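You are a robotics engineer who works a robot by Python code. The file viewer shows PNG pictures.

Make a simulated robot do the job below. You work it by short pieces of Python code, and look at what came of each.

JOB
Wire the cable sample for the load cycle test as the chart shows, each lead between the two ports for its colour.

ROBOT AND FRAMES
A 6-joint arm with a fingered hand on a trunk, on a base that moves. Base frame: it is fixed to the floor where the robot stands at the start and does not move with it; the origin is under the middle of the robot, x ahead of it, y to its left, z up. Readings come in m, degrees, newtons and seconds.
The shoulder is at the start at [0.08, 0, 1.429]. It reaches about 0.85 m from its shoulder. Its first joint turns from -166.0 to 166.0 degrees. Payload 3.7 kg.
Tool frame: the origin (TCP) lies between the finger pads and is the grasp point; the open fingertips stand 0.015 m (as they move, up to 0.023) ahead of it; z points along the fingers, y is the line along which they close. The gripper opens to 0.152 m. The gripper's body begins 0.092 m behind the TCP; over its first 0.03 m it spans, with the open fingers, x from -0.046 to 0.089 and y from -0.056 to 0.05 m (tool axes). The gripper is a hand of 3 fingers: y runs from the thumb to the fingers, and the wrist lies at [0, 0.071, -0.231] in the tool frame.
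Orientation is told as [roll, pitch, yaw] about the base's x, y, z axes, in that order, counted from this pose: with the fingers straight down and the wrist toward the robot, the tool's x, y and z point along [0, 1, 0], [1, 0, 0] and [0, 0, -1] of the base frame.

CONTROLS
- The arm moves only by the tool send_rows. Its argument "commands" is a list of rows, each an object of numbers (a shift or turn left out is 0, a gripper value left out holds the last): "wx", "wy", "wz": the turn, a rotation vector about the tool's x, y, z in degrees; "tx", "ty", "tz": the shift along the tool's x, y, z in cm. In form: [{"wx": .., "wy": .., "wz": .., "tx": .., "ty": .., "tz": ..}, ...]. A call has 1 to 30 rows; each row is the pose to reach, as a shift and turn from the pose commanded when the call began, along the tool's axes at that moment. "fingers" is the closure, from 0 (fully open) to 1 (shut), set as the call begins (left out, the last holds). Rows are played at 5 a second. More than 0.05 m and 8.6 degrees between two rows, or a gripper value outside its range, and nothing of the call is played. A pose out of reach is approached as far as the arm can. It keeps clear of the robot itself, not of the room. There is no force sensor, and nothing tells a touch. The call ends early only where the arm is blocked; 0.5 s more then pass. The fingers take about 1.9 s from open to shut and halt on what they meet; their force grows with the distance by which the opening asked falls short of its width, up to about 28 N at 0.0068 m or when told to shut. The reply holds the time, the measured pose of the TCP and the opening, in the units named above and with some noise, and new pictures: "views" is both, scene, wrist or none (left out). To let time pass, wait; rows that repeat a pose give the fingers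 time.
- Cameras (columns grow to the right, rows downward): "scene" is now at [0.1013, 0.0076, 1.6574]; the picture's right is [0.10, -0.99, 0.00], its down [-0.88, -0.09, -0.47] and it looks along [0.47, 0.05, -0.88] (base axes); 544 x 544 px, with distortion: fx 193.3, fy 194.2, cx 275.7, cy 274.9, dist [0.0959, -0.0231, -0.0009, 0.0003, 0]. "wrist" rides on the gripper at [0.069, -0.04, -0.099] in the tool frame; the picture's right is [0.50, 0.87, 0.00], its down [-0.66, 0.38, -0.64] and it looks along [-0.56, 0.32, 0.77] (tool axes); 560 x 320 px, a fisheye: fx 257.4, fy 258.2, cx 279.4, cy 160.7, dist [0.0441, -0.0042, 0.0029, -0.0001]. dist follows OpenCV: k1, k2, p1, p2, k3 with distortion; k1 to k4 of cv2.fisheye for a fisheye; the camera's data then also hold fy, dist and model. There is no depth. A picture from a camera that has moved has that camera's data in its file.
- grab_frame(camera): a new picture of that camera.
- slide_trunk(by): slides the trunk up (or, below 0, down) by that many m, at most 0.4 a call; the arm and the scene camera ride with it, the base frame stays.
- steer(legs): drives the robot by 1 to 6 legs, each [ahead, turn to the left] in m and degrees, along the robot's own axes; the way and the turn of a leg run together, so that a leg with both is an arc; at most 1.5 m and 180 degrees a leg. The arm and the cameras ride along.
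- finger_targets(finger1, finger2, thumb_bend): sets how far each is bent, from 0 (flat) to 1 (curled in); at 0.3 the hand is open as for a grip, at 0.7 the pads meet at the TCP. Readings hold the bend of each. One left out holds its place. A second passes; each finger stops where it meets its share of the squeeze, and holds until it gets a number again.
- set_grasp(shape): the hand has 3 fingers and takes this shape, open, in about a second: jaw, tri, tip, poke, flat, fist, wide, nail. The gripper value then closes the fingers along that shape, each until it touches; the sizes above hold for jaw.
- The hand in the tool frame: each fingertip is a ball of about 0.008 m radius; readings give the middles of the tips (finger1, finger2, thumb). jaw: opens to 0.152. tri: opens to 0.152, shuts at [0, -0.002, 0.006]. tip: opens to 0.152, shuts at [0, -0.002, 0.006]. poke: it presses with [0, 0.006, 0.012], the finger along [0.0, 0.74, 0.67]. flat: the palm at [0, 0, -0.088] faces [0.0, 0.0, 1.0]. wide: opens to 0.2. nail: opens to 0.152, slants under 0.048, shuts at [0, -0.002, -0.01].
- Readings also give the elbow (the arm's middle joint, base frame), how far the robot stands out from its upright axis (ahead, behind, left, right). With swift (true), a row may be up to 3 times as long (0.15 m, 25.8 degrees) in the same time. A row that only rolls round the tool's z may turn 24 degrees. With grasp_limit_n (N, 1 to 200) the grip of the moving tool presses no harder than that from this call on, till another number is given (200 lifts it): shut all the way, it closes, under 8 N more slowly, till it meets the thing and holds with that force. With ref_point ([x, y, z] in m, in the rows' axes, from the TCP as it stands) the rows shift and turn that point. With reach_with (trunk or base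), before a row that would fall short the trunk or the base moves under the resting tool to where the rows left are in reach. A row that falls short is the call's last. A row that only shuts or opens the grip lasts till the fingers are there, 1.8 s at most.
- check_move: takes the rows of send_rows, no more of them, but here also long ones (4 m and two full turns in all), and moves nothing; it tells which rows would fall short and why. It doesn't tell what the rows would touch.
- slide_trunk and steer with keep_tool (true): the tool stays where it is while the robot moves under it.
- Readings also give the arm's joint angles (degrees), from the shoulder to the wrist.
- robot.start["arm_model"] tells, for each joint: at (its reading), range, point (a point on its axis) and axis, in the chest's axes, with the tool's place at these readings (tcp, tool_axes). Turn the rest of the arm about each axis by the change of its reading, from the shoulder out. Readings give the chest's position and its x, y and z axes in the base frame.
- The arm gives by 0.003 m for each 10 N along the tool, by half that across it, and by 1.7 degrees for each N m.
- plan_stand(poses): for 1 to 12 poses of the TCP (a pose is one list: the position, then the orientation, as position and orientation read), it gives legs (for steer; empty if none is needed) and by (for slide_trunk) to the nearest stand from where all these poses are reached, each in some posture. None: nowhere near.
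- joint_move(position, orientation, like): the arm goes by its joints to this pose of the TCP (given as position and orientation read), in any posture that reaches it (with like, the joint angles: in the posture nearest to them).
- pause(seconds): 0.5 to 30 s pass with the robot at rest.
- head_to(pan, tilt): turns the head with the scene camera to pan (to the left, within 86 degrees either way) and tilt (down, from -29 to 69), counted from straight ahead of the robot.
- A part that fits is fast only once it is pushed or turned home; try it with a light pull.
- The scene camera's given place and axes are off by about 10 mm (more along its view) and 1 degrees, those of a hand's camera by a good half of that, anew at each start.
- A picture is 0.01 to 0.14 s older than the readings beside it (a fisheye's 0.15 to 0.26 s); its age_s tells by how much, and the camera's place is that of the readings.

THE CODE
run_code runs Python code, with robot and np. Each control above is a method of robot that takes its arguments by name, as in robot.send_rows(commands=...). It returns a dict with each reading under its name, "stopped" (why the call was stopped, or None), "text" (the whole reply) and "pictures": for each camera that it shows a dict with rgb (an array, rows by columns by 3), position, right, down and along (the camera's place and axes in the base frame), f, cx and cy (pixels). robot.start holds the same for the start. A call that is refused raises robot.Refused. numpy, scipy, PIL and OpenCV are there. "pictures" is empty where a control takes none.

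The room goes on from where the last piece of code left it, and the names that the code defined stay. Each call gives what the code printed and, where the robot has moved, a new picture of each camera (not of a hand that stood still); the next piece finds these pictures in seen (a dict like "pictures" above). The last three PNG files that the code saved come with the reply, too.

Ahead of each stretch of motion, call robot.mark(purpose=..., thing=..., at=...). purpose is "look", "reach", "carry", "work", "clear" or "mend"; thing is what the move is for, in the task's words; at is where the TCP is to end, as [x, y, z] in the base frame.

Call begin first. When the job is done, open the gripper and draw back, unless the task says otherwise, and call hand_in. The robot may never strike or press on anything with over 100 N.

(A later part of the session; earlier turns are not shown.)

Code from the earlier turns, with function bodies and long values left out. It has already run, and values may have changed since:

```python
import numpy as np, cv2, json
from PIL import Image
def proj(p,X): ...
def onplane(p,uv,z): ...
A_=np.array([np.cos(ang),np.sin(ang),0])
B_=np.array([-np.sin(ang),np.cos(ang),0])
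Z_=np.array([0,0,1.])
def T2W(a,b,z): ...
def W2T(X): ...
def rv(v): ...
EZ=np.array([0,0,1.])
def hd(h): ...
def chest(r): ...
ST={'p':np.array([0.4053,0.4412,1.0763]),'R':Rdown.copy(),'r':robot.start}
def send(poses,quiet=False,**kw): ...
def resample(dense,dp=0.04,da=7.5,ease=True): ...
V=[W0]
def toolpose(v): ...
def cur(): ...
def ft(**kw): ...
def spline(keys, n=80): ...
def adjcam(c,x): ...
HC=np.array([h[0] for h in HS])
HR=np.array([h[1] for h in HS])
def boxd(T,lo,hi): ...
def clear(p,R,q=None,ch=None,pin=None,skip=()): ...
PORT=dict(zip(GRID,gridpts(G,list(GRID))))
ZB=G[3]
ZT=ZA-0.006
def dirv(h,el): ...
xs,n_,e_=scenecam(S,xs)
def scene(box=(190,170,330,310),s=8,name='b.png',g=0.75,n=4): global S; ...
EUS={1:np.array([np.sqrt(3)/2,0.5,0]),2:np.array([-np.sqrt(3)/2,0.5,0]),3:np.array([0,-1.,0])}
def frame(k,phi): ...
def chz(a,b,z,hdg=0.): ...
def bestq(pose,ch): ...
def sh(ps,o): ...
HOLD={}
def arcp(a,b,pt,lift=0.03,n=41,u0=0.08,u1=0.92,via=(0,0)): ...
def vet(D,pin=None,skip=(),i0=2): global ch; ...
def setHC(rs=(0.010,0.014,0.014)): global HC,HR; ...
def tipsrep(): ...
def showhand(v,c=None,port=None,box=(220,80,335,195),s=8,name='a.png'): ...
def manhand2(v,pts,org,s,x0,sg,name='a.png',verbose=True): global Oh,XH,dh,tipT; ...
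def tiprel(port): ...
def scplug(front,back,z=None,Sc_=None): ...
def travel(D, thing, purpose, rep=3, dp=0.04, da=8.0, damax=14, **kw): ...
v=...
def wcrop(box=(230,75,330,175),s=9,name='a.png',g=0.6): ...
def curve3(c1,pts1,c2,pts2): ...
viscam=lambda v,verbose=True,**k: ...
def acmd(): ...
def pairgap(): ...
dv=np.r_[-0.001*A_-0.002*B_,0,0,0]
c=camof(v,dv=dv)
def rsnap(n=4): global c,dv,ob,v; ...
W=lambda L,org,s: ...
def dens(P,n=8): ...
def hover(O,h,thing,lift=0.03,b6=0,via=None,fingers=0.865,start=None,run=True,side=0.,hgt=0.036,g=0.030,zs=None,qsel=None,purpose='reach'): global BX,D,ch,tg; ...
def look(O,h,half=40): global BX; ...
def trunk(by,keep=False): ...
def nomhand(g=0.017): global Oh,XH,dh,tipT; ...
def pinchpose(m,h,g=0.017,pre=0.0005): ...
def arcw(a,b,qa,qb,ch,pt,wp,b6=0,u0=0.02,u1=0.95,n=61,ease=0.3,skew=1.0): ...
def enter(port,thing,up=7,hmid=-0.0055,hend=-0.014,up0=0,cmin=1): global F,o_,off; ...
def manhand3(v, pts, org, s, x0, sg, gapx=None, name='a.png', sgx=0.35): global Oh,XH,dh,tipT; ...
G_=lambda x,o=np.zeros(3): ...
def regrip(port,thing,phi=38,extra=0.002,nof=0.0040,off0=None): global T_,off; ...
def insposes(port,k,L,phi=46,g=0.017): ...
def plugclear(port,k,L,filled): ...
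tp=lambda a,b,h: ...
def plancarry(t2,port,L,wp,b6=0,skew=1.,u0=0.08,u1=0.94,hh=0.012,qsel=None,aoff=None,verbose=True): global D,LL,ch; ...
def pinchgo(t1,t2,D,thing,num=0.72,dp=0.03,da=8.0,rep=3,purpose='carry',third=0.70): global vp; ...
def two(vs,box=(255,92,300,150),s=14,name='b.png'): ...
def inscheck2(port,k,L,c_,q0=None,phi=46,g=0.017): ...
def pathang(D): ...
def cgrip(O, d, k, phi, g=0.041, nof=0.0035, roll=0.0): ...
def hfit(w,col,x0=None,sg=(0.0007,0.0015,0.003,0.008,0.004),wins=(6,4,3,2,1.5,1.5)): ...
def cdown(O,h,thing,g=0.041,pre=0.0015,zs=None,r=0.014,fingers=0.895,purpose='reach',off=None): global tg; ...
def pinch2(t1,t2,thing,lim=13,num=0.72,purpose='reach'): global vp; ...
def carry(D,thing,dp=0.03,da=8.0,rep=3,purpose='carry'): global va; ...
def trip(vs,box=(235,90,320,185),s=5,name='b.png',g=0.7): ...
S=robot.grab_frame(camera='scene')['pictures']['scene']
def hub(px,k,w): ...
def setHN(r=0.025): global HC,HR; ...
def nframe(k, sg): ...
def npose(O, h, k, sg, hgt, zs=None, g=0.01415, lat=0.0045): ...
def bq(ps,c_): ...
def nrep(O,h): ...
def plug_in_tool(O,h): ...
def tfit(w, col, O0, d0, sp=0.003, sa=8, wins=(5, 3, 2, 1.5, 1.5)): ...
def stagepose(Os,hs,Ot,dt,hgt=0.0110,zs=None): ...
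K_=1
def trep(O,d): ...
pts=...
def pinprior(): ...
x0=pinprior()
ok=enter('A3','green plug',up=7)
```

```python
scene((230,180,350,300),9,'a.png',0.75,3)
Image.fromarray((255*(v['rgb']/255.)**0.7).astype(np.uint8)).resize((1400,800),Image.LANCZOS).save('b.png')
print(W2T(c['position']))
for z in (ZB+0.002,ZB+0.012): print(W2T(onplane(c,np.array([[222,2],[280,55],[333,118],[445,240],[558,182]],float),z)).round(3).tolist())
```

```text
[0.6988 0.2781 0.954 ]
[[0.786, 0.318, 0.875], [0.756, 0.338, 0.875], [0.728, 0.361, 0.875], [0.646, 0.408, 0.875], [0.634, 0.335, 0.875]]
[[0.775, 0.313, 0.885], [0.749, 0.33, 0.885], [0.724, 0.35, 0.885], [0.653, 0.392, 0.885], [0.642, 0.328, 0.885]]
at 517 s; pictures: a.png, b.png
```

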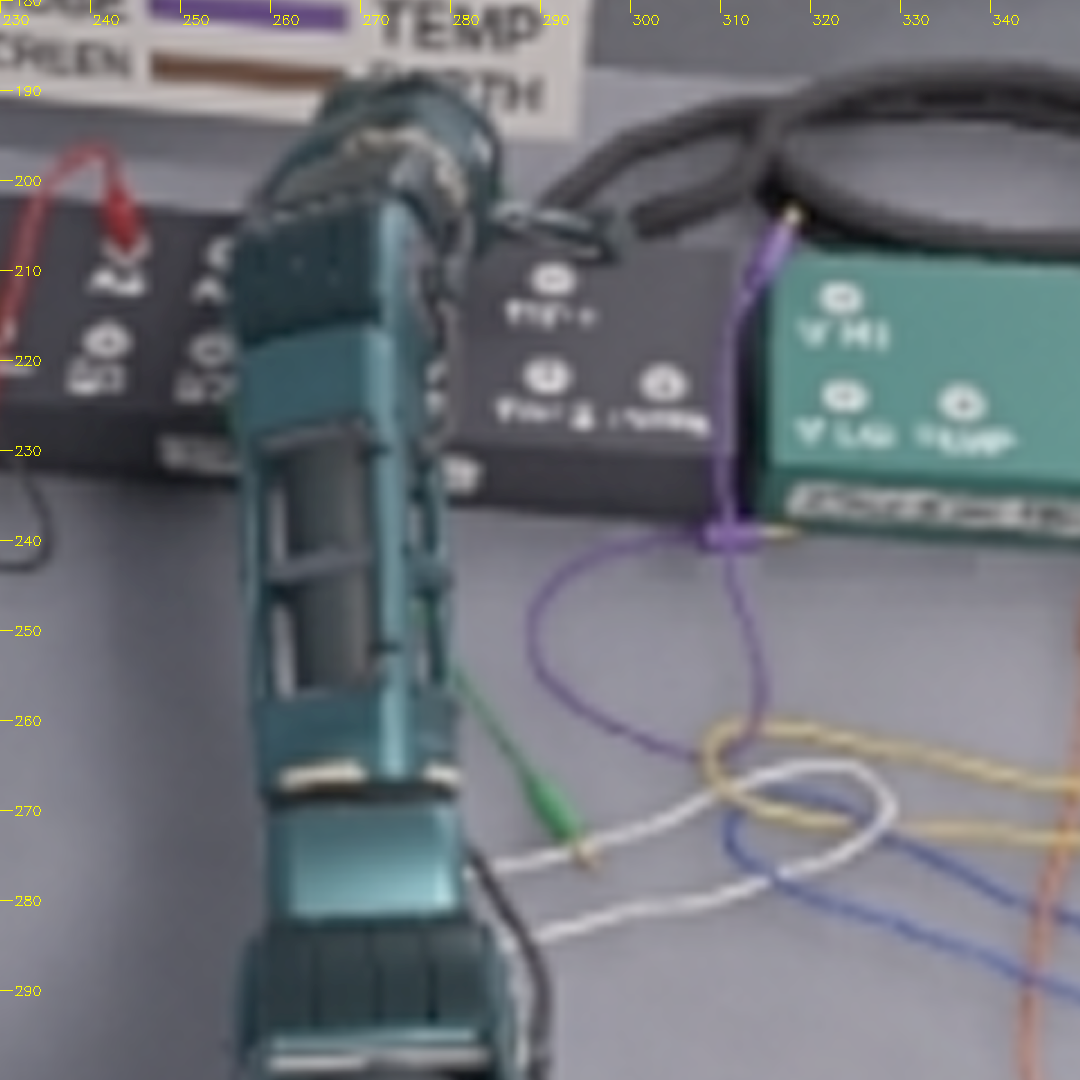

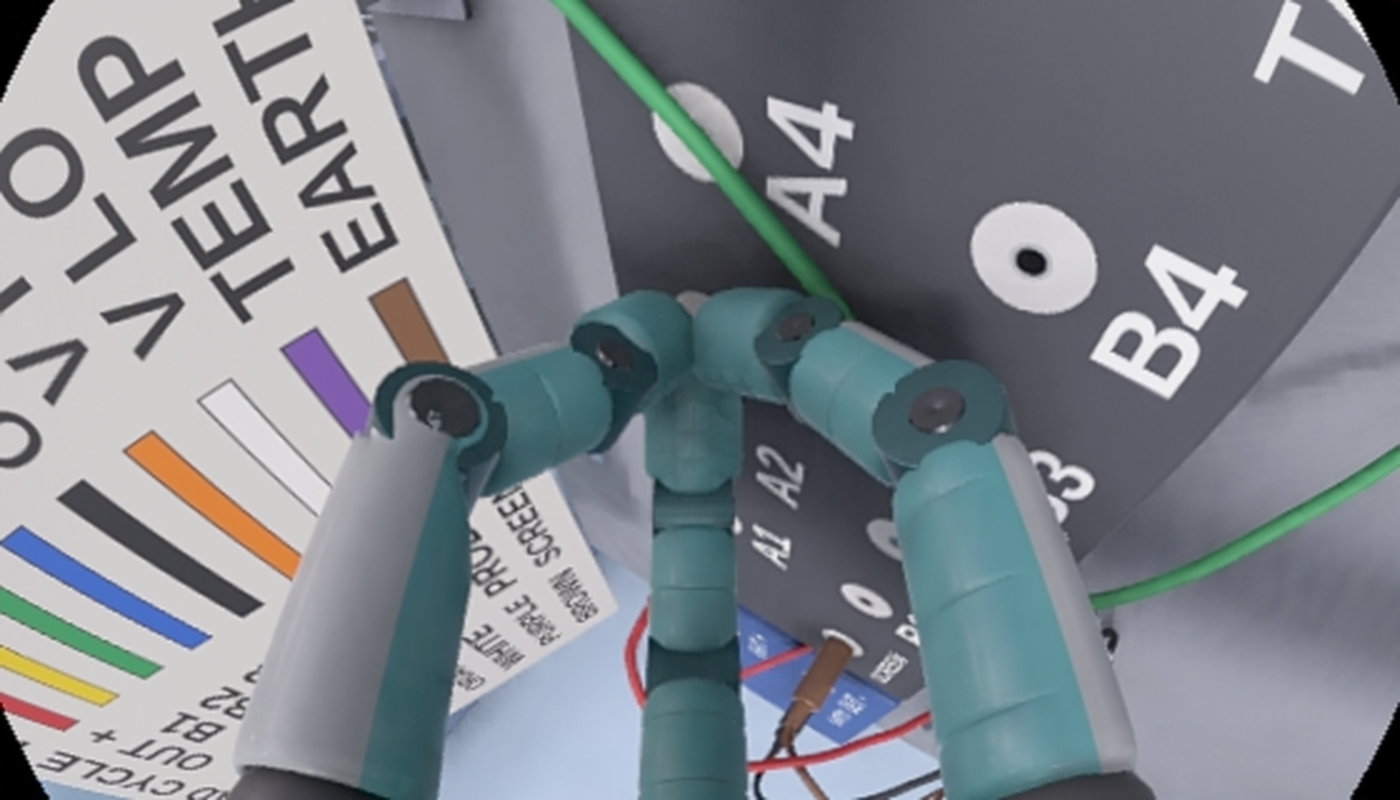

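```python
p_,R_=cur(); tg=(p_+0.055*Z_-0.065*B_+0.0*A_,R_); setHC((0.01,0.01,0.01)); D=spline([(p_,R_),(p_+0.025*Z_-0.008*B_,R_),tg]); m_,c_=vet(D)
if m_>3:
    robot.mark(purpose='mend',thing='green plug',at=tg[0].tolist()); send(resample(D,dp=0.025)+[tg]*2,fingers=0.86); rsnap(4); cA=c
    Image.fromarray((255*(v['rgb']/255.)**0.7).astype(np.uint8)).resize((1400,800),Image.LANCZOS).save('b.png'); scene((230,180,350,300),9,'a.png',0.75,2)
```

```text
q end [  -0.   35.    0.   86.  -12.  -52. -138.] margin 33.6 min|q6| 44.0 {'table': (55, 0, 2), 'box': (2, 0, 2), 'chart': (50, 14, 2), 'plugs': (68, 8, 2)}
t 518.9 stopped None tcp [0.7439 0.3158 0.9512] err mm [-2.   1.9 -0.6] rot [ 0.1 -0.   0.1] q [-0.6, 34.4, 0.0, 86.1, -11.8, -52.3, -138.3] w 0.0214 bend [0.64, 0.65, 0.64] chz 1.265
rings {'SCREEN': 28, 'B1': 36, 'B2': 29, 'B4': 21, 'TAP2': 36, 'A1': 23, 'A2': 36, 'A4': 17, 'TAP1': 36} dv [ 1.8 -0.1  0.8] [0.26 0.01 0.14] med 0.15 actual-cmd [-1.2  0.8  0.7]
at 519 s; pictures: scene, wrist, b.png, a.png
```

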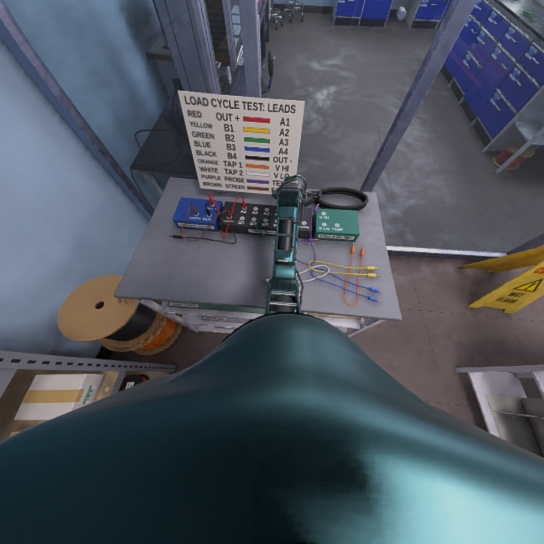

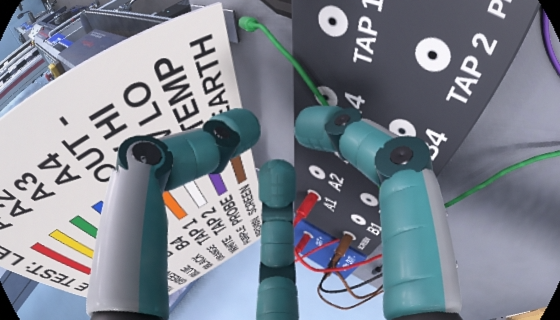

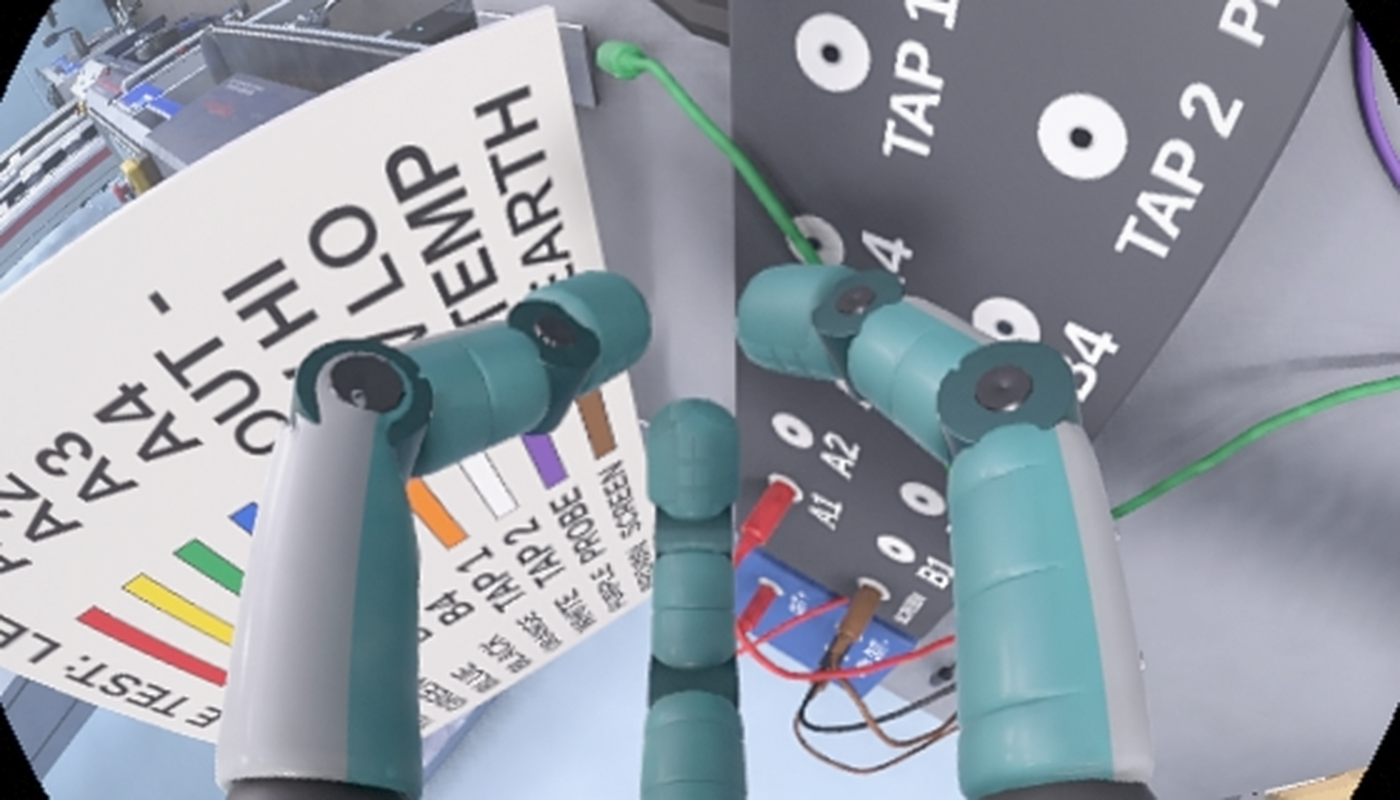

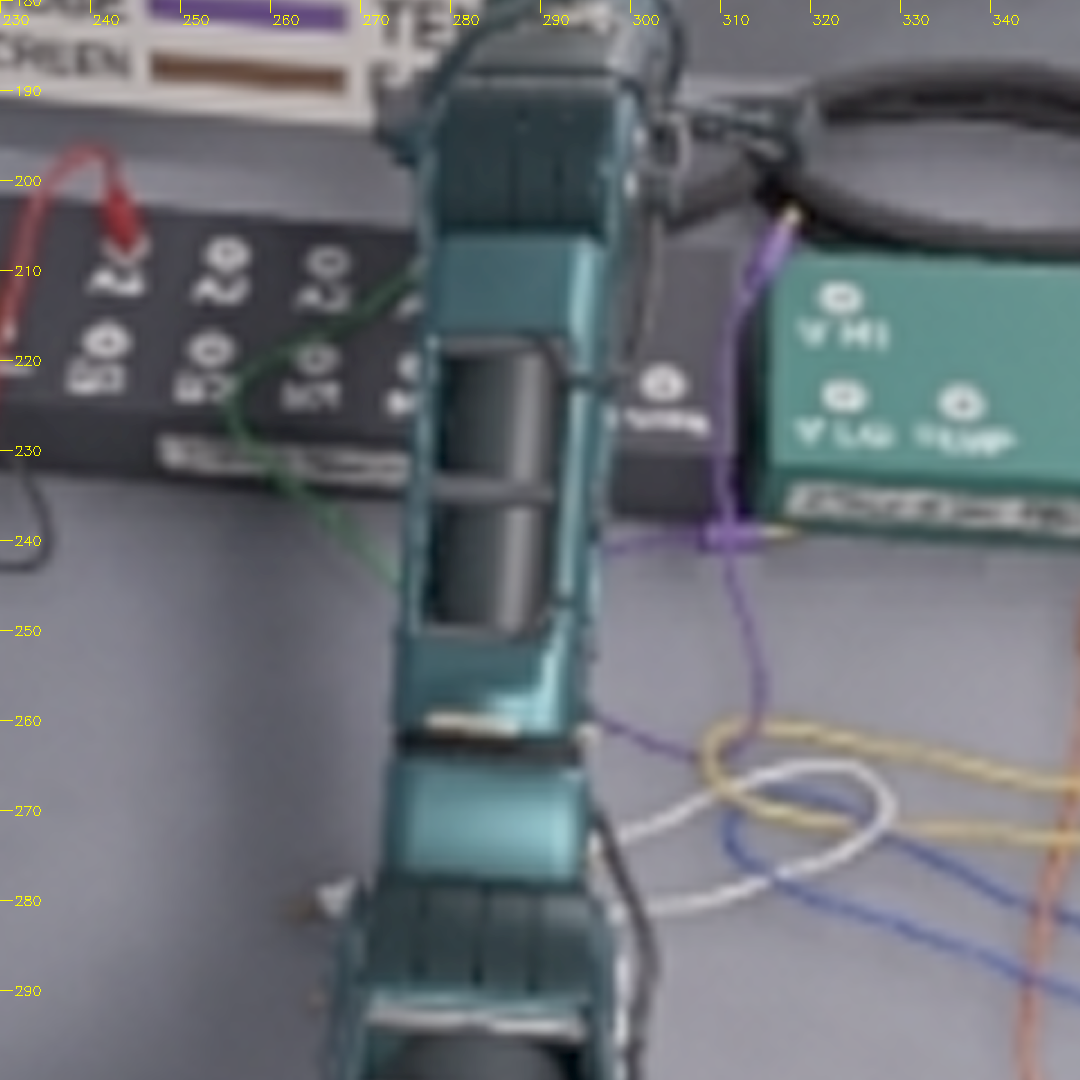

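```python
wcrop((205,0,335,115),9,'a.png',0.8); print(W2T(c['position']))
c0=V[-2]; 
for z in (0.825,0.84,0.855): print(z,W2T(onplane(c,np.array([[247,24],[222,3],[238,42],[234,10],[257,26]],float),z)).round(3).tolist())
```

```text
[0.6996 0.2138 1.0092]
0.825 [[0.873, 0.326, 0.825], [0.904, 0.307, 0.825], [0.889, 0.352, 0.825], [0.888, 0.313, 0.825], [0.859, 0.326, 0.825]]
0.84 [[0.858, 0.317, 0.84], [0.888, 0.3, 0.84], [0.874, 0.34, 0.84], [0.873, 0.305, 0.84], [0.846, 0.317, 0.84]]
0.855 [[0.844, 0.308, 0.855], [0.871, 0.292, 0.855], [0.859, 0.329, 0.855], [0.857, 0.297, 0.855], [0.833, 0.308, 0.855]]
at 519 s; pictures: a.png
```

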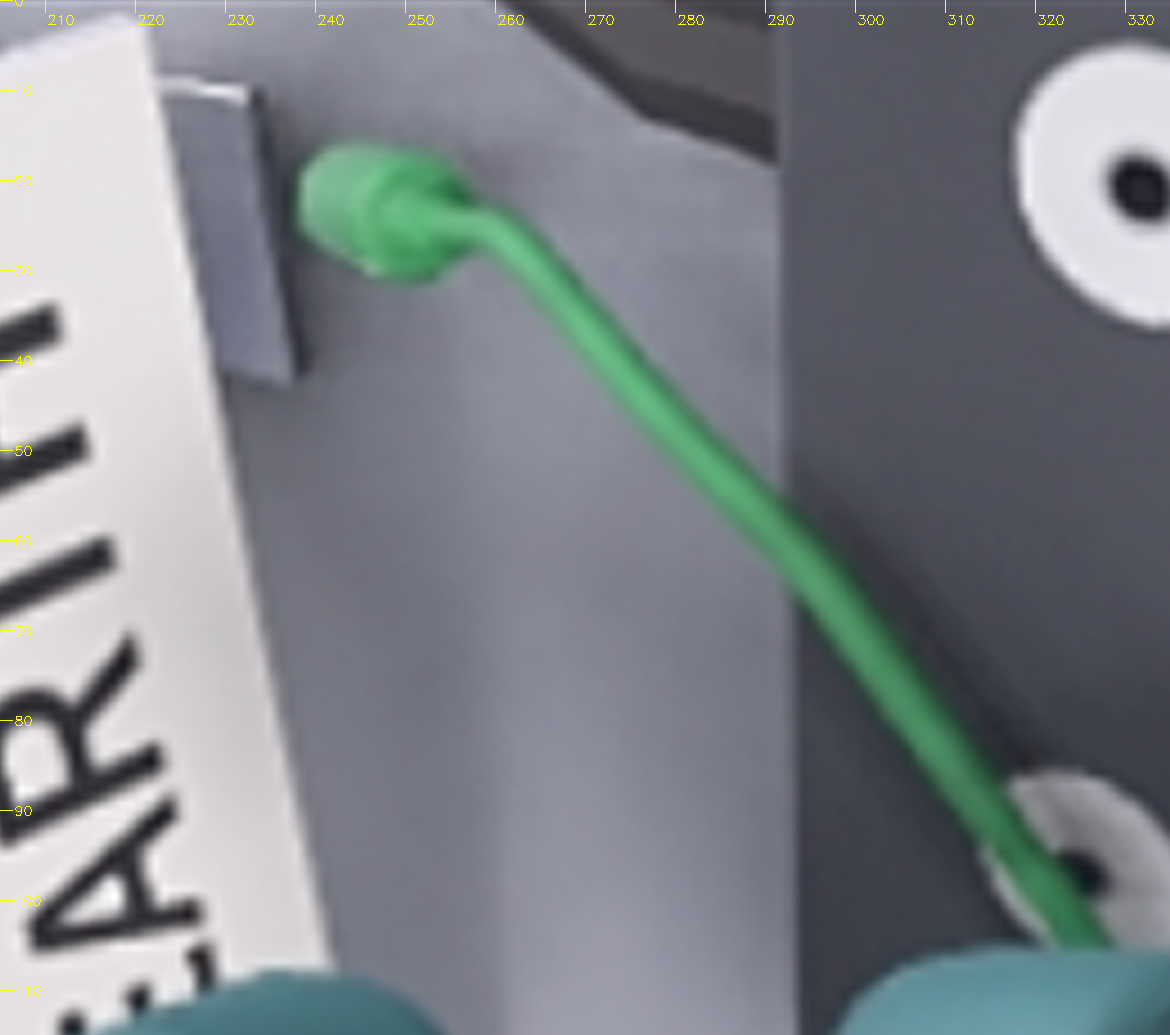

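```python
def zpose(P,yaw,lean=0.,L=180.,zt=0.007):
    # tool point (0,0,zt) at P, z down leaning by lean toward heading L (wrist side), tool +y at heading yaw
    z=-Z_; y=hd(yaw); R=np.array([np.cross(y,z),y,z]).T; R=rv(np.radians(lean)*np.cross(Z_,hd(L)))@R
    return P-zt*R[:,2],R
for port in ('A3','B2','VHI','B1'):
  for cz in (1.265,1.33,1.40):
    c_=chz(0.015,0.291,cz)
    for lean in (0,12):
        out=[]
        for yaw in range(0,360,30):
            ms=[bestq(zpose(PORT[port]+h*Z_,yaw,lean),c_) for h in (0.065,0.034)]; m=min(x[1] for x in ms)
            if m>0: out.append((yaw,round(m),int(ms[0][0][6])))
        print(port,cz,lean,out)
```

```text
A3 1.265 0 []
A3 1.265 12 [(150, 40, -132), (180, 3, -169), (210, 19, 153), (240, 35, 117)]
A3 1.33 0 []
A3 1.33 12 [(150, 22, -124), (180, 5, -166), (210, 23, 149)]
A3 1.4 0 []
A3 1.4 12 []
B2 1.265 0 [(150, 34, -134), (180, 6, -165), (210, 9, 162), (240, 33, 131)]
B2 1.265 12 [(120, 23, -103), (150, 36, -133), (180, 7, -164), (210, 10, 161), (240, 34, 130), (270, 22, 102), (300, 13, 71)]
B2 1.33 0 [(150, 29, -128), (180, 8, -163), (210, 12, 160), (240, 26, 125)]
B2 1.33 12 [(120, 32, -95), (150, 44, -126), (180, 10, -162), (210, 12, 159), (240, 43, 125), (270, 30, 95)]
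B2 1.4 0 []
B2 1.4 12 [(150, 37, -117), (180, 15, -157), (210, 15, 156), (240, 39, 117)]
VHI 1.265 0 []
VHI 1.265 12 [(120, 23, -119), (150, 14, -157), (180, 10, 162), (210, 24, 122)]
VHI 1.33 0 []
VHI 1.33 12 [(150, 18, -154), (180, 14, 157)]
VHI 1.4 0 []
VHI 1.4 12 []
B1 1.265 0 [(150, 29, -126), (180, 12, -160), (210, 5, 166), (240, 35, 133)]
B1 1.265 12 [(120, 25, -95), (150, 36, -126), (180, 13, -159), (210, 6, 166), (240, 38, 134), (270, 26, 104)]
B1 1.33 0 [(180, 15, -157), (210, 7, 164)]
B1 1.33 12 [(150, 45, -119), (180, 17, -155), (210, 7, 165), (240, 43, 129), (270, 32, 97)]
B1 1.4 0 []
B1 1.4 12 [(180, 23, -148), (210, 9, 163), (240, 31, 121)]
at 519 s; pictures: none, as the robot has not moved
```

```python
Sc=adjcam(S,xs)
sp=W([(232,400),(240,435),(290,485),(340,535),(395,590),(455,670),(490,720),(525,770)],(230,180),9)
wp1=[(x/2.5,y/2.5) for x,y in [(1115,514),(1170,488),(1230,450),(1290,416),(1345,395),(1395,382)]]
wp0=[(x/2.5,y/2.5) for x,y in [(1100,600),(1180,582),(1260,535),(1330,492),(1395,455)]]
print(curve3(c,wp1,Sc,sp).round(3)); c0=viscam(V[-2],False)[0]; print(curve3(c0,wp0,Sc,sp).round(3)); print(curve3(c0,wp0,c,wp1).round(3))
Og2,hg2=scplug(W([(577,845)],(230,180),9)[0],W([(540,790)],(230,180),9)[0])
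def ringpose(P,d,k,phi,roll=0.,u=0.002):
    # cable through the fingertip triangle at P, running along d toward the plug
    d=d/np.linalg.norm(d); n=Z_-d*d[2]; n/=np.linalg.norm(n); n=rv(np.radians(roll)*d)@n; R=np.array([np.cross(n,d),n,d]).T@frame(k,phi).T
    return P-R@(u*EUS[k]+0.006*EZ),R
ch=chest(ST['r']); setHC((0.02,0.02,0.02))
for k in (1,2,3):
  for phi in (35,45):
    for roll in (-30,0,30):
        A=ringpose(T2W(0.600,0.365,0.855),dirv(-145,-18),k,phi,roll); B=ringpose(T2W(0.495,0.285,0.850),dirv(-145,-12),k,phi,roll)
        qa,ma=bestq(A,ch); qb,mb=bestq(B,ch)
        if min(ma,mb)>0: print(k,phi,roll,round(ma),round(mb),qa.round().astype(int).tolist(),qb.round().astype(int).tolist(),{k_:x[0] for k_,x in clear(*A,qa,ch).items()},clear(*B,qb,ch)['table'][0])
```

```text
[[0.633 0.398 0.865 0.101]
 [0.622 0.382 0.857 0.137]
 [0.611 0.363 0.847 0.009]
 [0.599 0.345 0.838 0.052]
 [0.587 0.331 0.833 0.178]
 [0.575 0.319 0.829 0.142]]
[[0.646 0.417 0.872 0.212]
 [0.634 0.401 0.867 0.142]
 [0.624 0.385 0.857 0.12 ]
 [0.616 0.37  0.85  0.01 ]
 [0.608 0.358 0.843 0.029]]
[[ 0.63   0.458  0.847 23.55 ]
 [ 0.633  0.402  0.866  3.264]
 [ 0.618  0.394  0.849  0.03 ]
 [ 0.609  0.378  0.841  0.075]
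 [ 0.603  0.362  0.837  0.049]]
[0.475  0.2465 0.826 ] -145.3 len 32
1 45 0 25 7 [-17, 54, 0, 42, -33, -88, -147] [-13, 31, 0, 83, -36, -106, -165] {'table': 17, 'box': -10, 'chart': 127, 'plugs': 94} 11
1 45 30 19 15 [-27, 58, 0, 21, -62, -88, -117] [-24, 27, 0, 79, -65, -100, -148] {'table': 9, 'box': 5, 'chart': 148, 'plugs': 75} 3
at 519 s; pictures: none, as the robot has not moved
```

```python
def cradle(P,d,k,phi,roll=0.,nn=0.0052,r=0.0095):
    # the pair's tip centres (radius r) lie nn under the cable point P; d runs toward the plug
    d=d/np.linalg.norm(d); n=Z_-d*d[2]; n/=np.linalg.norm(n); n=rv(np.radians(roll)*d)@n; R=np.array([np.cross(n,d),n,d]).T@frame(k,phi).T
    return P-nn*n-R@(-r/2*EUS[k]+0.006*EZ),R
ch=chest(ST['r']); P1=T2W(0.617,0.373,0.8525); d1=dirv(-122,-24); P2=T2W(0.497,0.262,0.845)
print(np.degrees(np.arctan2(-0.035,-0.022)),np.degrees(np.arctan2(0.268-0.319,0.506-0.575)))
for phi in (35,45,55):
  for roll in (-15,0,15,30):
    setHC((0.031,0.019,0.019)); A=cradle(P1,d1,1,phi,roll,0.012,0.019); qa,ma=bestq(A,ch)
    if qa is None: continue
    ca=clear(*A,qa,ch); setHC((0.031,0.01,0.01)); B=cradle(P2,dirv(-140,-15),1,phi,roll); qb,mb=bestq(B,ch)
    print(phi,roll,round(ma),round(mb),qa.round().astype(int).tolist(),qb.round().astype(int).tolist(),ca['table'],ca['box'],ca['plugs'][0],clear(*B,qb,ch)['table'])
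```

```text
-122.15229514128235 -143.53076560994813
35 -15 -2 -6 [-16, 62, 0, 23, -19, -75, -174] [-7, 36, 0, 73, -26, -106, -178] (5, 12) (-12, 16) 67 (5, 12)
35 0 6 1 [-20, 51, 0, 45, -31, -80, -166] [-12, 32, 0, 78, -39, -103, -171] (9, 6) (-12, 16) 75 (8, 6)
35 15 17 10 [-24, 46, 0, 50, -45, -80, -155] [-17, 29, 0, 79, -52, -100, -162] (5, 6) (-10, 14) 74 (5, 6)
35 30 32 17 [-28, 45, 0, 47, -60, -80, -140] [-21, 27, 0, 75, -65, -98, -151] (3, 6) (-10, 14) 70 (1, 8)
45 -15 -5 -5 [-13, 51, 0, 49, -11, -83, -177] [-4, 32, 0, 84, -19, -106, -177] (5, 12) (-12, 16) 86 (5, 12)
45 0 3 1 [-17, 43, 0, 63, -24, -82, -169] [-10, 27, 0, 90, -33, -102, -171] (9, 6) (-10, 14) 94 (7, 6)
45 15 14 9 [-22, 38, 0, 69, -39, -79, -158] [-16, 23, 0, 92, -48, -97, -163] (5, 6) (-10, 14) 94 (5, 6)
45 30 28 20 [-27, 35, 0, 67, -56, -77, -144] [-21, 20, 0, 89, -63, -94, -152] (3, 6) (-10, 14) 90 (3, 6)
55 -15 -5 -2 [-9, 45, 0, 62, -3, -84, -177] [0, 28, 0, 93, -12, -105, -174] (5, 12) (-12, 16) 105 (5, 12)
55 0 3 2 [-14, 37, 0, 76, -17, -81, -169] [-7, 22, 0, 101, -27, -100, -170] (9, 6) (-10, 14) 114 (7, 6)
55 15 12 10 [-19, 31, 0, 82, -33, -76, -160] [-14, 17, 0, 103, -42, -93, -162] (5, 6) (-10, 14) 115 (5, 6)
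55 30 26 21 [-25, 27, 0, 81, -51, -71, -146] [-21, 14, 0, 100, -59, -89, -151] (3, 6) (-10, 14) 111 (3, 6)
at 519 s; pictures: none, as the robot has not moved
```

```python
SP=np.array([[0.633,0.398,0.865],[0.622,0.382,0.857],[0.611,0.363,0.847],[0.599,0.345,0.838],[0.587,0.331,0.833]])
def boxc(p,R):
    T=W2T(p+HC@R.T); return float((boxd(T,(0.657,0.19,0),(0.788,0.58,ZB))-HR).min())*1000
res=[]; setHC((0.031,0.018,0.018))
for s in (1.2,1.5,1.8,2.1):
  P=T2W(*[np.interp(s,range(5),SP[:,i]) for i in range(3)])
  for hh in (-122,-132,-142):
    for phi in (45,55,65):
      for roll in (0,10,20,30):
        A=cradle(P,dirv(hh,-22),1,phi,roll,0.010,0.018); qa,ma=bestq(A,ch)
        if qa is None or ma<4: continue
        ct_=clear(*A,qa,ch)['table'][0]; cb=boxc(*A); res.append((round(min(ct_-3.5,cb),1),s,hh,phi,roll,round(ma),ct_,round(cb),int(qa[6])))
res.sort(reverse=True)
for r in res[:25]: print(r)
```

```text
(2.7, 1.2, -142, 65, 30, 35, 7, 3, -127)
(2.5, 1.5, -142, 65, 20, 35, 6, 3, -136)
(0.6, 1.2, -142, 55, 30, 30, 7, 1, -126)
(0.5, 1.5, -122, 65, 30, 25, 4, 1, -146)
(0.5, 1.5, -132, 65, 30, 35, 4, 3, -136)
(0.5, 1.5, -132, 65, 20, 26, 6, 1, -145)
(0.5, 1.5, -132, 55, 30, 35, 4, 1, -136)
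(0.5, 1.5, -142, 65, 30, 36, 4, 6, -127)
(0.5, 1.5, -142, 55, 30, 30, 4, 4, -127)
(0.0, 1.2, -142, 65, 20, 35, 9, 0, -135)
(-0.1, 1.2, -132, 65, 30, 36, 7, 0, -136)
(-0.5, 1.8, -122, 65, 20, 15, 3, 0, -156)
(-0.5, 1.8, -132, 65, 20, 26, 3, 1, -146)
(-0.5, 1.8, -142, 65, 20, 35, 3, 4, -136)
(-0.7, 1.5, -122, 55, 30, 25, 4, -1, -146)
(-1.1, 1.5, -142, 45, 30, 29, 4, -1, -120)
(-1.2, 1.8, -142, 65, 10, 28, 5, -1, -143)
(-1.2, 1.2, -142, 45, 30, 26, 7, -1, -118)
(-1.4, 1.5, -122, 65, 20, 16, 6, -1, -156)
(-1.5, 2.1, -132, 65, 10, 18, 2, 0, -154)
(-1.5, 2.1, -142, 65, 10, 28, 2, 2, -144)
(-1.5, 1.8, -142, 55, 20, 31, 2, -1, -136)
(-1.9, 1.5, -132, 45, 30, 32, 4, -2, -134)
(-1.9, 1.2, -142, 55, 20, 31, 8, -2, -135)
(-2.0, 2.1, -122, 65, 10, 7, 2, -2, -164)
at 519 s; pictures: none, as the robot has not moved
```

```python
K_=1; P1=T2W(*[np.interp(1.3,range(5),SP[:,i]) for i in range(3)]); A=cradle(P1,dirv(-145,-22),1,62,24,0.010,0.018)
setHC((0.055,0.018,0.018)); print(clear(*A)['table'],boxc(*A))
off=acmd(); hv=sh((A[0]+0.028*Z_-0.004*A_,A[1]),off); a=cur(); ch=chest(ST['r']); setHC((0.019,0.019,0.019))
D=arcp(a,hv,np.array([0,0,0.01]),lift=0.0); m_,c_=vet(D); print(pathang(D))
if m_>3 and c_>6:
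    cA=c; travel(D,'green lead','mend',rep=2); ft(finger1=0.47); rsnap(4)
    im=(255*(v['rgb']/255.)**0.7).astype(np.uint8).copy(); im=cv2.resize(im,None,fx=2.5,fy=2.5,interpolation=cv2.INTER_CUBIC)
    for u in proj(c,np.array([T2W(*x) for x in SP])): cv2.drawMarker(im,tuple(int(z) for z in (u+0.5)*2.5),(255,0,255),cv2.MARKER_CROSS,10,1)
    Image.fromarray(im).save('b.png')
```

```text
(7, 6) 2.535032572151661
q end [ -25.   36.    0.   76.  -54.  -86. -135.] margin 27.7 min|q6| 52.0 {'table': (34, 6, 40), 'box': (10, 13, 40), 'chart': (46, 14, 2), 'plugs': (116, 10, 37)}
45.89962431618765
t 521.0 stopped None tcp [0.609  0.3743 0.8769] err mm [-3.3  1.6 -2.1] rot [ 0.1 -0.1  0.2] q [-25.2, 34.8, 0.0, 77.1, -54.3, -86.5, -134.8] w 0.0214 bend [0.64, 0.65, 0.64] chz 1.2651
t 522.2 stopped None tcp [0.6085 0.3739 0.8784] err mm [-3.8  1.2 -0.6] rot [ 0.1 -0.   0.2] q [-25.1, 34.7, 0.0, 77.2, -54.2, -86.4, -134.9] w 0.0483 bend [0.47, 0.65, 0.64] chz 1.265
tips r,z [(0.0513, 0.0059), (0.0184, 0.0061), (0.0195, 0.0058)]
rings {'B1': 36, 'B2': 14, 'B4': 36, 'TAP2': 14, 'A2': 9, 'A3': 36, 'A4': 23, 'TAP1': 36} dv [3.1 0.3 2.5] [-0.02  0.03  0.  ] med 0.1 actual-cmd [-0.9  1.7  1.5]
at 522 s; pictures: scene, wrist, b.png
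```

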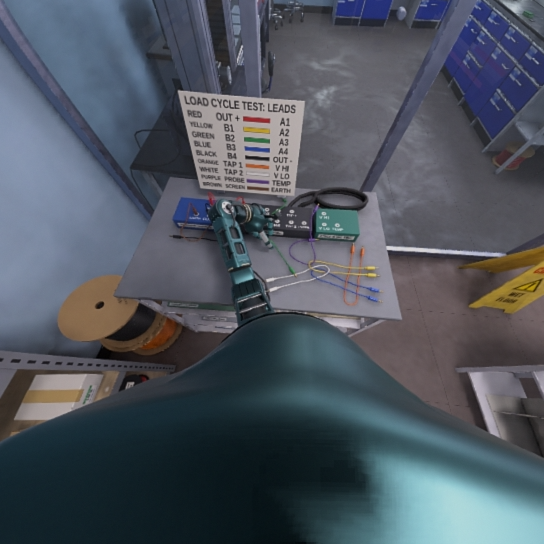

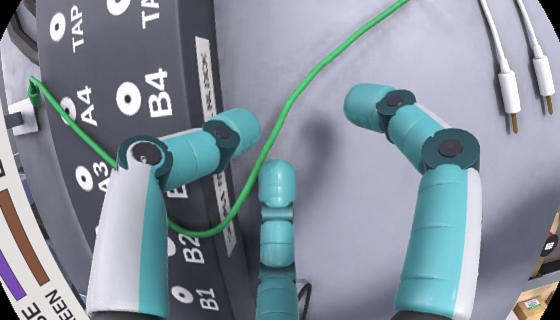

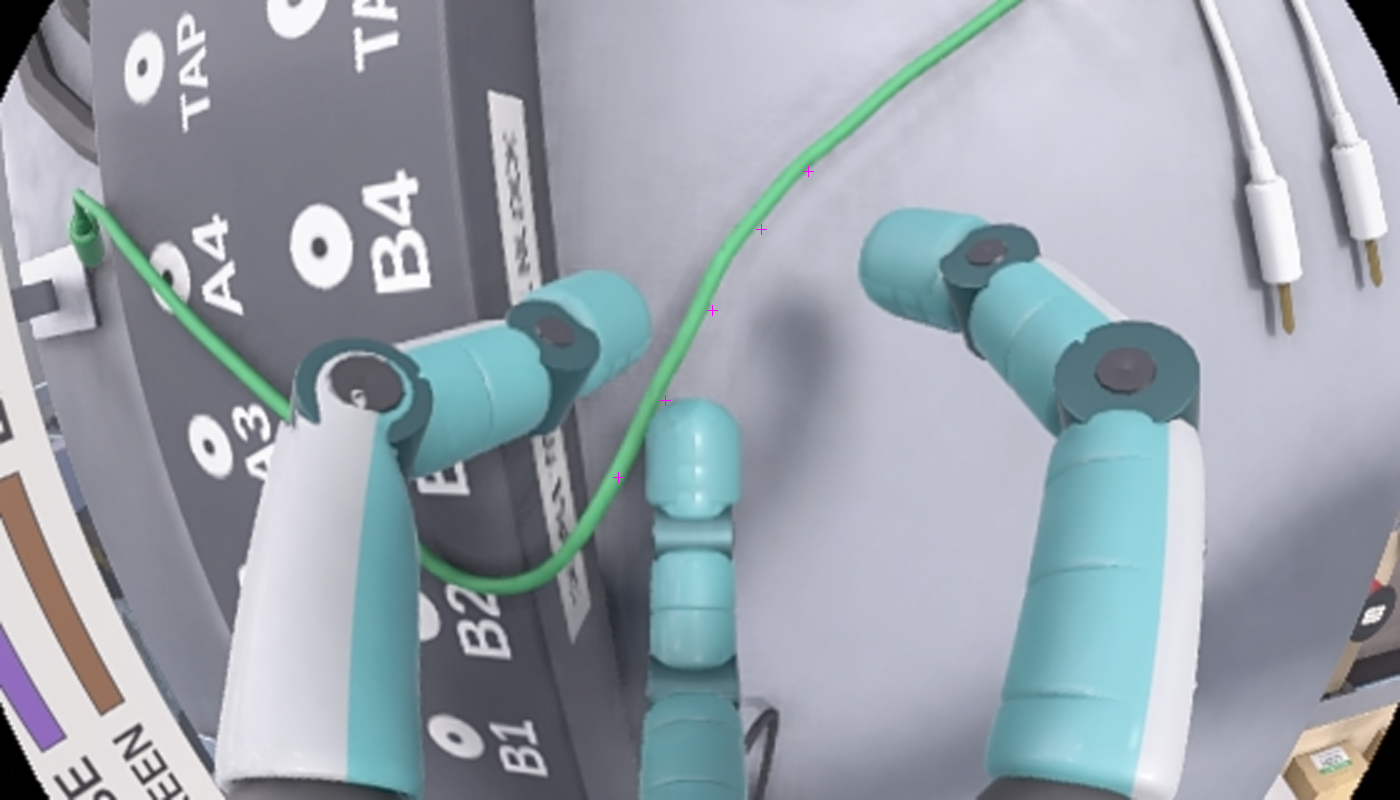

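```python
wp2=[(x/2.5,y/2.5) for x,y in [(520,585),(555,568),(590,520),(622,460),(655,395),(690,325),(725,255),(775,193),(830,138),(910,72),(1010,3)]]
C1=curve3(cA,wp1,c,wp2); print(C1.round(4)); C2=curve3(c,wp2[2:9],Sc,sp); print(C2.round(4))
def cabrep(Cw,d=None):
    # fingertip centres against the cable's polyline (world points), in the hand's own cable frame
    p,R=toolpose(v); p=p+dv[:3]; R=rv(dv[3:])@R; X=p+np.array(v['r']['fingertips'])@R.T; ab=[i for i in range(3) if i!=K_-1]; Dn=dens(Cw) ; m=X[ab].mean(0); i=np.linalg.norm(Dn-m,axis=1).argmin()
    s=X[ab[0]]-X[ab[1]]; s/=np.linalg.norm(s); t=Dn[min(i+3,len(Dn)-1)]-Dn[max(i-3,0)]; t/=np.linalg.norm(t); n=np.cross(s,t); n/=np.linalg.norm(n); n*=np.sign(n@(R@EUS[K_])); e=np.cross(t,n); e*=np.sign(e@s)
    o=np.array([(Dn[i]-m)@e,(Dn[i]-m)@n]); print('cable from pair middle: side',round(o[0]*1000,1),'above',round(o[1]*1000,1),'| tip heights over table',((X[:,2]-ZT)*1000).round(1),'dist',[round(np.linalg.norm(Dn-x,axis=1).min()*1000,1) for x in X]); return o[0]*e,o[1],n
Cw=np.array([T2W(*x[:3]) for x in C1]); P1=Cw[1]+0.3*(Cw[2]-Cw[1]); print(W2T(P1))
A=cradle(P1,dirv(-145,-22),1,62,24,0.010,0.019); setHC((0.051,0.019,0.019)); print(clear(*A)['table'],boxc(*A))
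```

```text
[[0.6334 0.397  0.8664 0.0569]
 [0.6229 0.3792 0.8597 0.2249]
 [0.6123 0.3606 0.8496 0.8585]
 [0.601  0.3431 0.8412 0.2267]
 [0.588  0.33   0.8344 0.1194]
 [0.5756 0.3186 0.8303 0.4486]]
[[0.6398 0.4077 0.8691 0.0185]
 [0.6322 0.395  0.8625 0.0432]
 [0.6249 0.3821 0.8535 0.0337]
 [0.6169 0.3673 0.844  0.0177]
 [0.6083 0.3515 0.8346 0.0916]
 [0.5952 0.3366 0.8292 0.0392]
 [0.5803 0.3226 0.8242 0.0308]]
[0.6197 0.3736 0.8567]
(9, 6) 1.178333104347182
at 522 s; pictures: none, as the robot has not moved
```

```python
P1=Cw[1]+0.55*(Cw[2]-Cw[1]); A=cradle(P1,dirv(-145,-22),1,62,24,0.0115,0.019); print(clear(*A)['table'],boxc(*A))
off=acmd(); tg=sh(A,off); n_=A[1]@frame(1,62)[:,1]; mid=(tg[0]+0.013*n_,tg[1]); D=spline([cur(),mid,tg]); print(min(boxc(p+off,R) for p,R in D))
robot.mark(purpose='reach',thing='green lead',at=tg[0].tolist()); send(resample(D,dp=0.010)+[tg]*2); rsnap(3); cabrep(Cw)
def wfull(name='b.png',pts=None,box=(0,0,560,320),s=2.5,g=0.7):
    im=(255*(v['rgb']/255.)**g).astype(np.uint8)[box[1]:box[3],box[0]:box[2]].copy(); im=cv2.resize(im,None,fx=s,fy=s,interpolation=cv2.INTER_CUBIC)
    if pts is not None:
        for u in proj(c,np.array(pts)): cv2.drawMarker(im,tuple(int(z) for z in (u-box[:2]+0.5)*s),(255,0,255),cv2.MARKER_CROSS,10,1)
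    Image.fromarray(im).save(name)
wfull(pts=Cw)
```

```text
(5, 6) 3.0587871621156704
3.0592515411334653
t 523.7 stopped None tcp [0.6127 0.3643 0.8479] err mm [-1.9  0.2 -1.1] rot [ 0.1 -0.   0.2] q [-23.9, 33.5, 0.0, 72.7, -54.2, -82.2, -130.9] w 0.049 bend [0.47, 0.65, 0.64] chz 1.265
rings {'B4': 36, 'TAP2': 18, 'A2': 22, 'A3': 35, 'A4': 20, 'TAP1': 26} dv [2.6 0.4 2. ] [ 0.02  0.05 -0.02] med 0.09 actual-cmd [0.2 1.1 1.6]
cable from pair middle: side 0.6 above 11.7 | tip heights over table [28.6 18.5 31.1] dist [np.float64(26.6), np.float64(19.3), np.float64(20.2)]
at 524 s; pictures: scene, wrist, b.png
```

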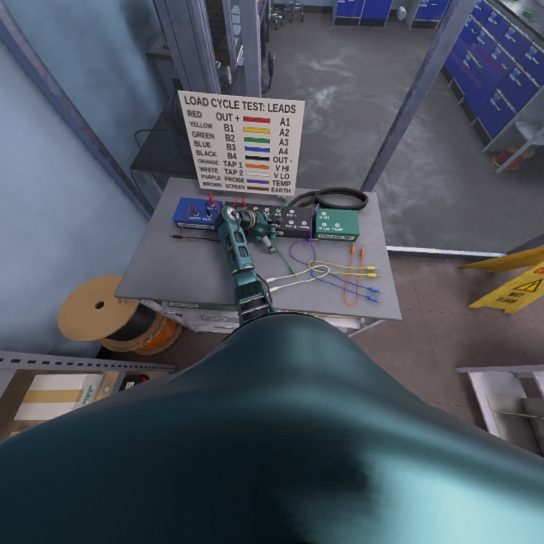

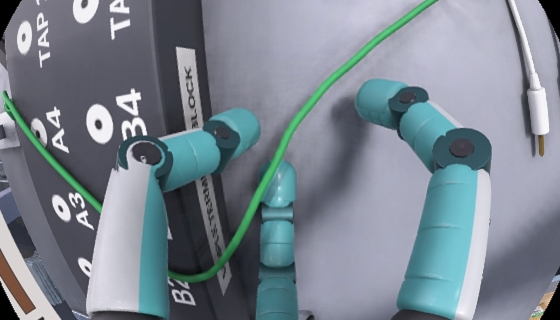

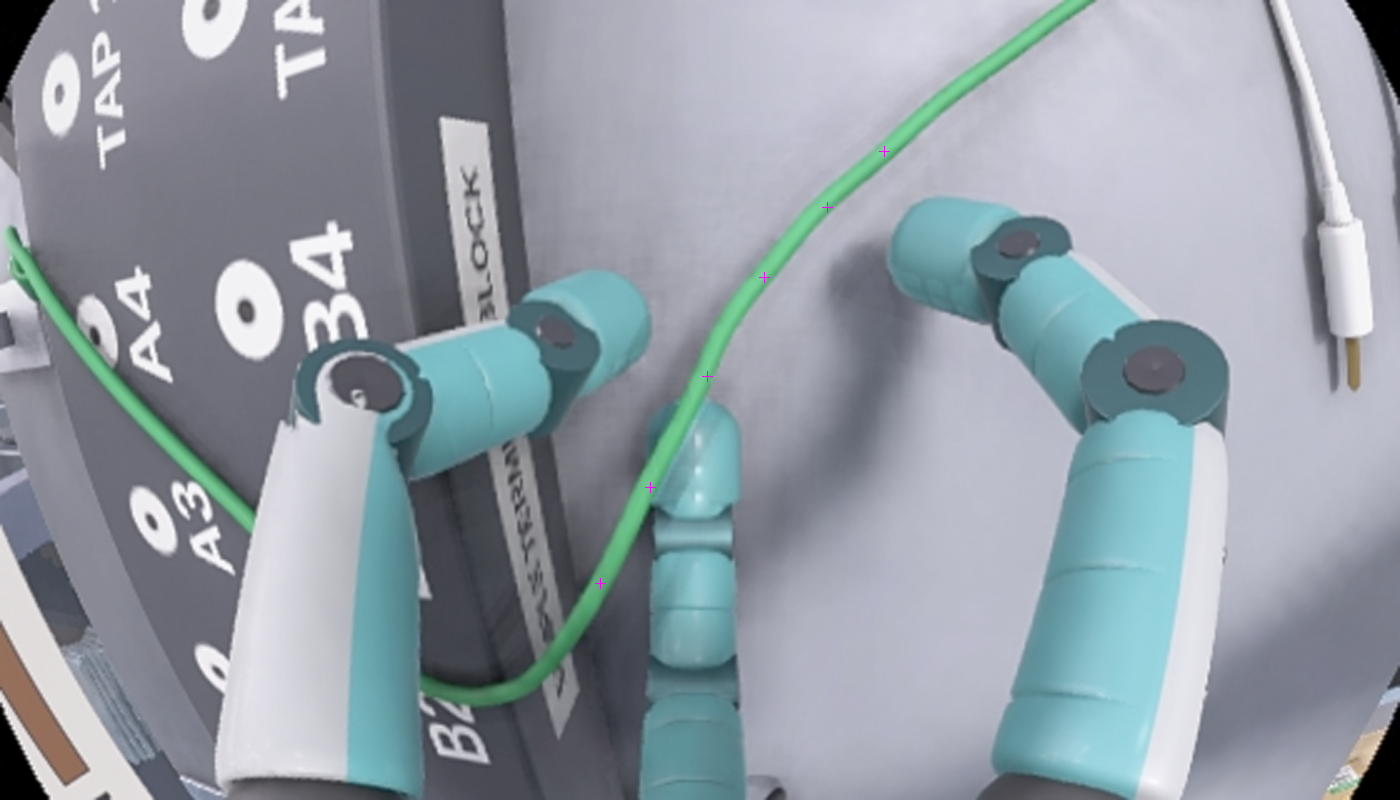

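```python
robot.mark(purpose='reach',thing='green lead',at=cur()[0].tolist())
ft(finger1=0.57,finger2=0.695,thumb_bend=0.695); tipsrep()
off=acmd(); setHC((0.034,0.0095,0.0095))
keys=[cur()]+[sh(cradle(T2W(*P),dirv(h_,e_),1,ph,ro),off) for P,h_,e_,ph,ro in (((0.598,0.342,0.851),-143,-15,56,20),((0.572,0.316,0.848),-144,-10,52,16),((0.536,0.289,0.847),-146,-8,50,15))]
D=spline(keys); m_,c_=vet(D)
if pairgap()<0.0195 and m_>3:
    robot.mark(purpose='reach',thing='green plug',at=keys[-1][0].tolist()); send(resample(D,dp=0.015,da=5)+[keys[-1]]*2); tipsrep()
rsnap(3); wfull(); scene((230,190,340,300),9,'a.png',0.75,2)
```

```text
t 524.6 stopped None tcp [0.6124 0.3644 0.8479] err mm [-2.2  0.3 -1.1] rot [ 0.1 -0.   0.2] q [-23.9, 33.5, 0.0, 72.8, -54.2, -82.2, -130.9] w 0.0259 bend [0.56, 0.69, 0.69] chz 1.265
tips r,z [(0.0344, 0.0054), (0.0104, 0.0063), (0.0103, 0.0062)]
tips [[29.9, 17.0, 5.4], [-9.3, 4.7, 6.3], [0.1, -10.3, 6.2]] gap 17.7
q end [ -17.   34.    0.   73.  -50.  -97. -154.] margin 18.0 min|q6| 82.0 {'table': (6, 6, 52), 'box': (1, 15, 2), 'chart': (165, 18, 16), 'plugs': (113, 18, 2)}
t 527.1 stopped None tcp [0.5316 0.2907 0.8472] err mm [-3.7  2.4 -0.6] rot [0.3 0.1 0.3] q [-17.4, 33.0, 0.0, 73.7, -49.5, -97.3, -154.3] w 0.0259 bend [0.56, 0.69, 0.69] chz 1.265
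tips [[29.9, 17.0, 5.4], [-9.3, 4.7, 6.3], [0.1, -10.3, 6.2]] gap 17.7
too few ring points
at 527 s; pictures: scene, wrist, b.png, a.png
```

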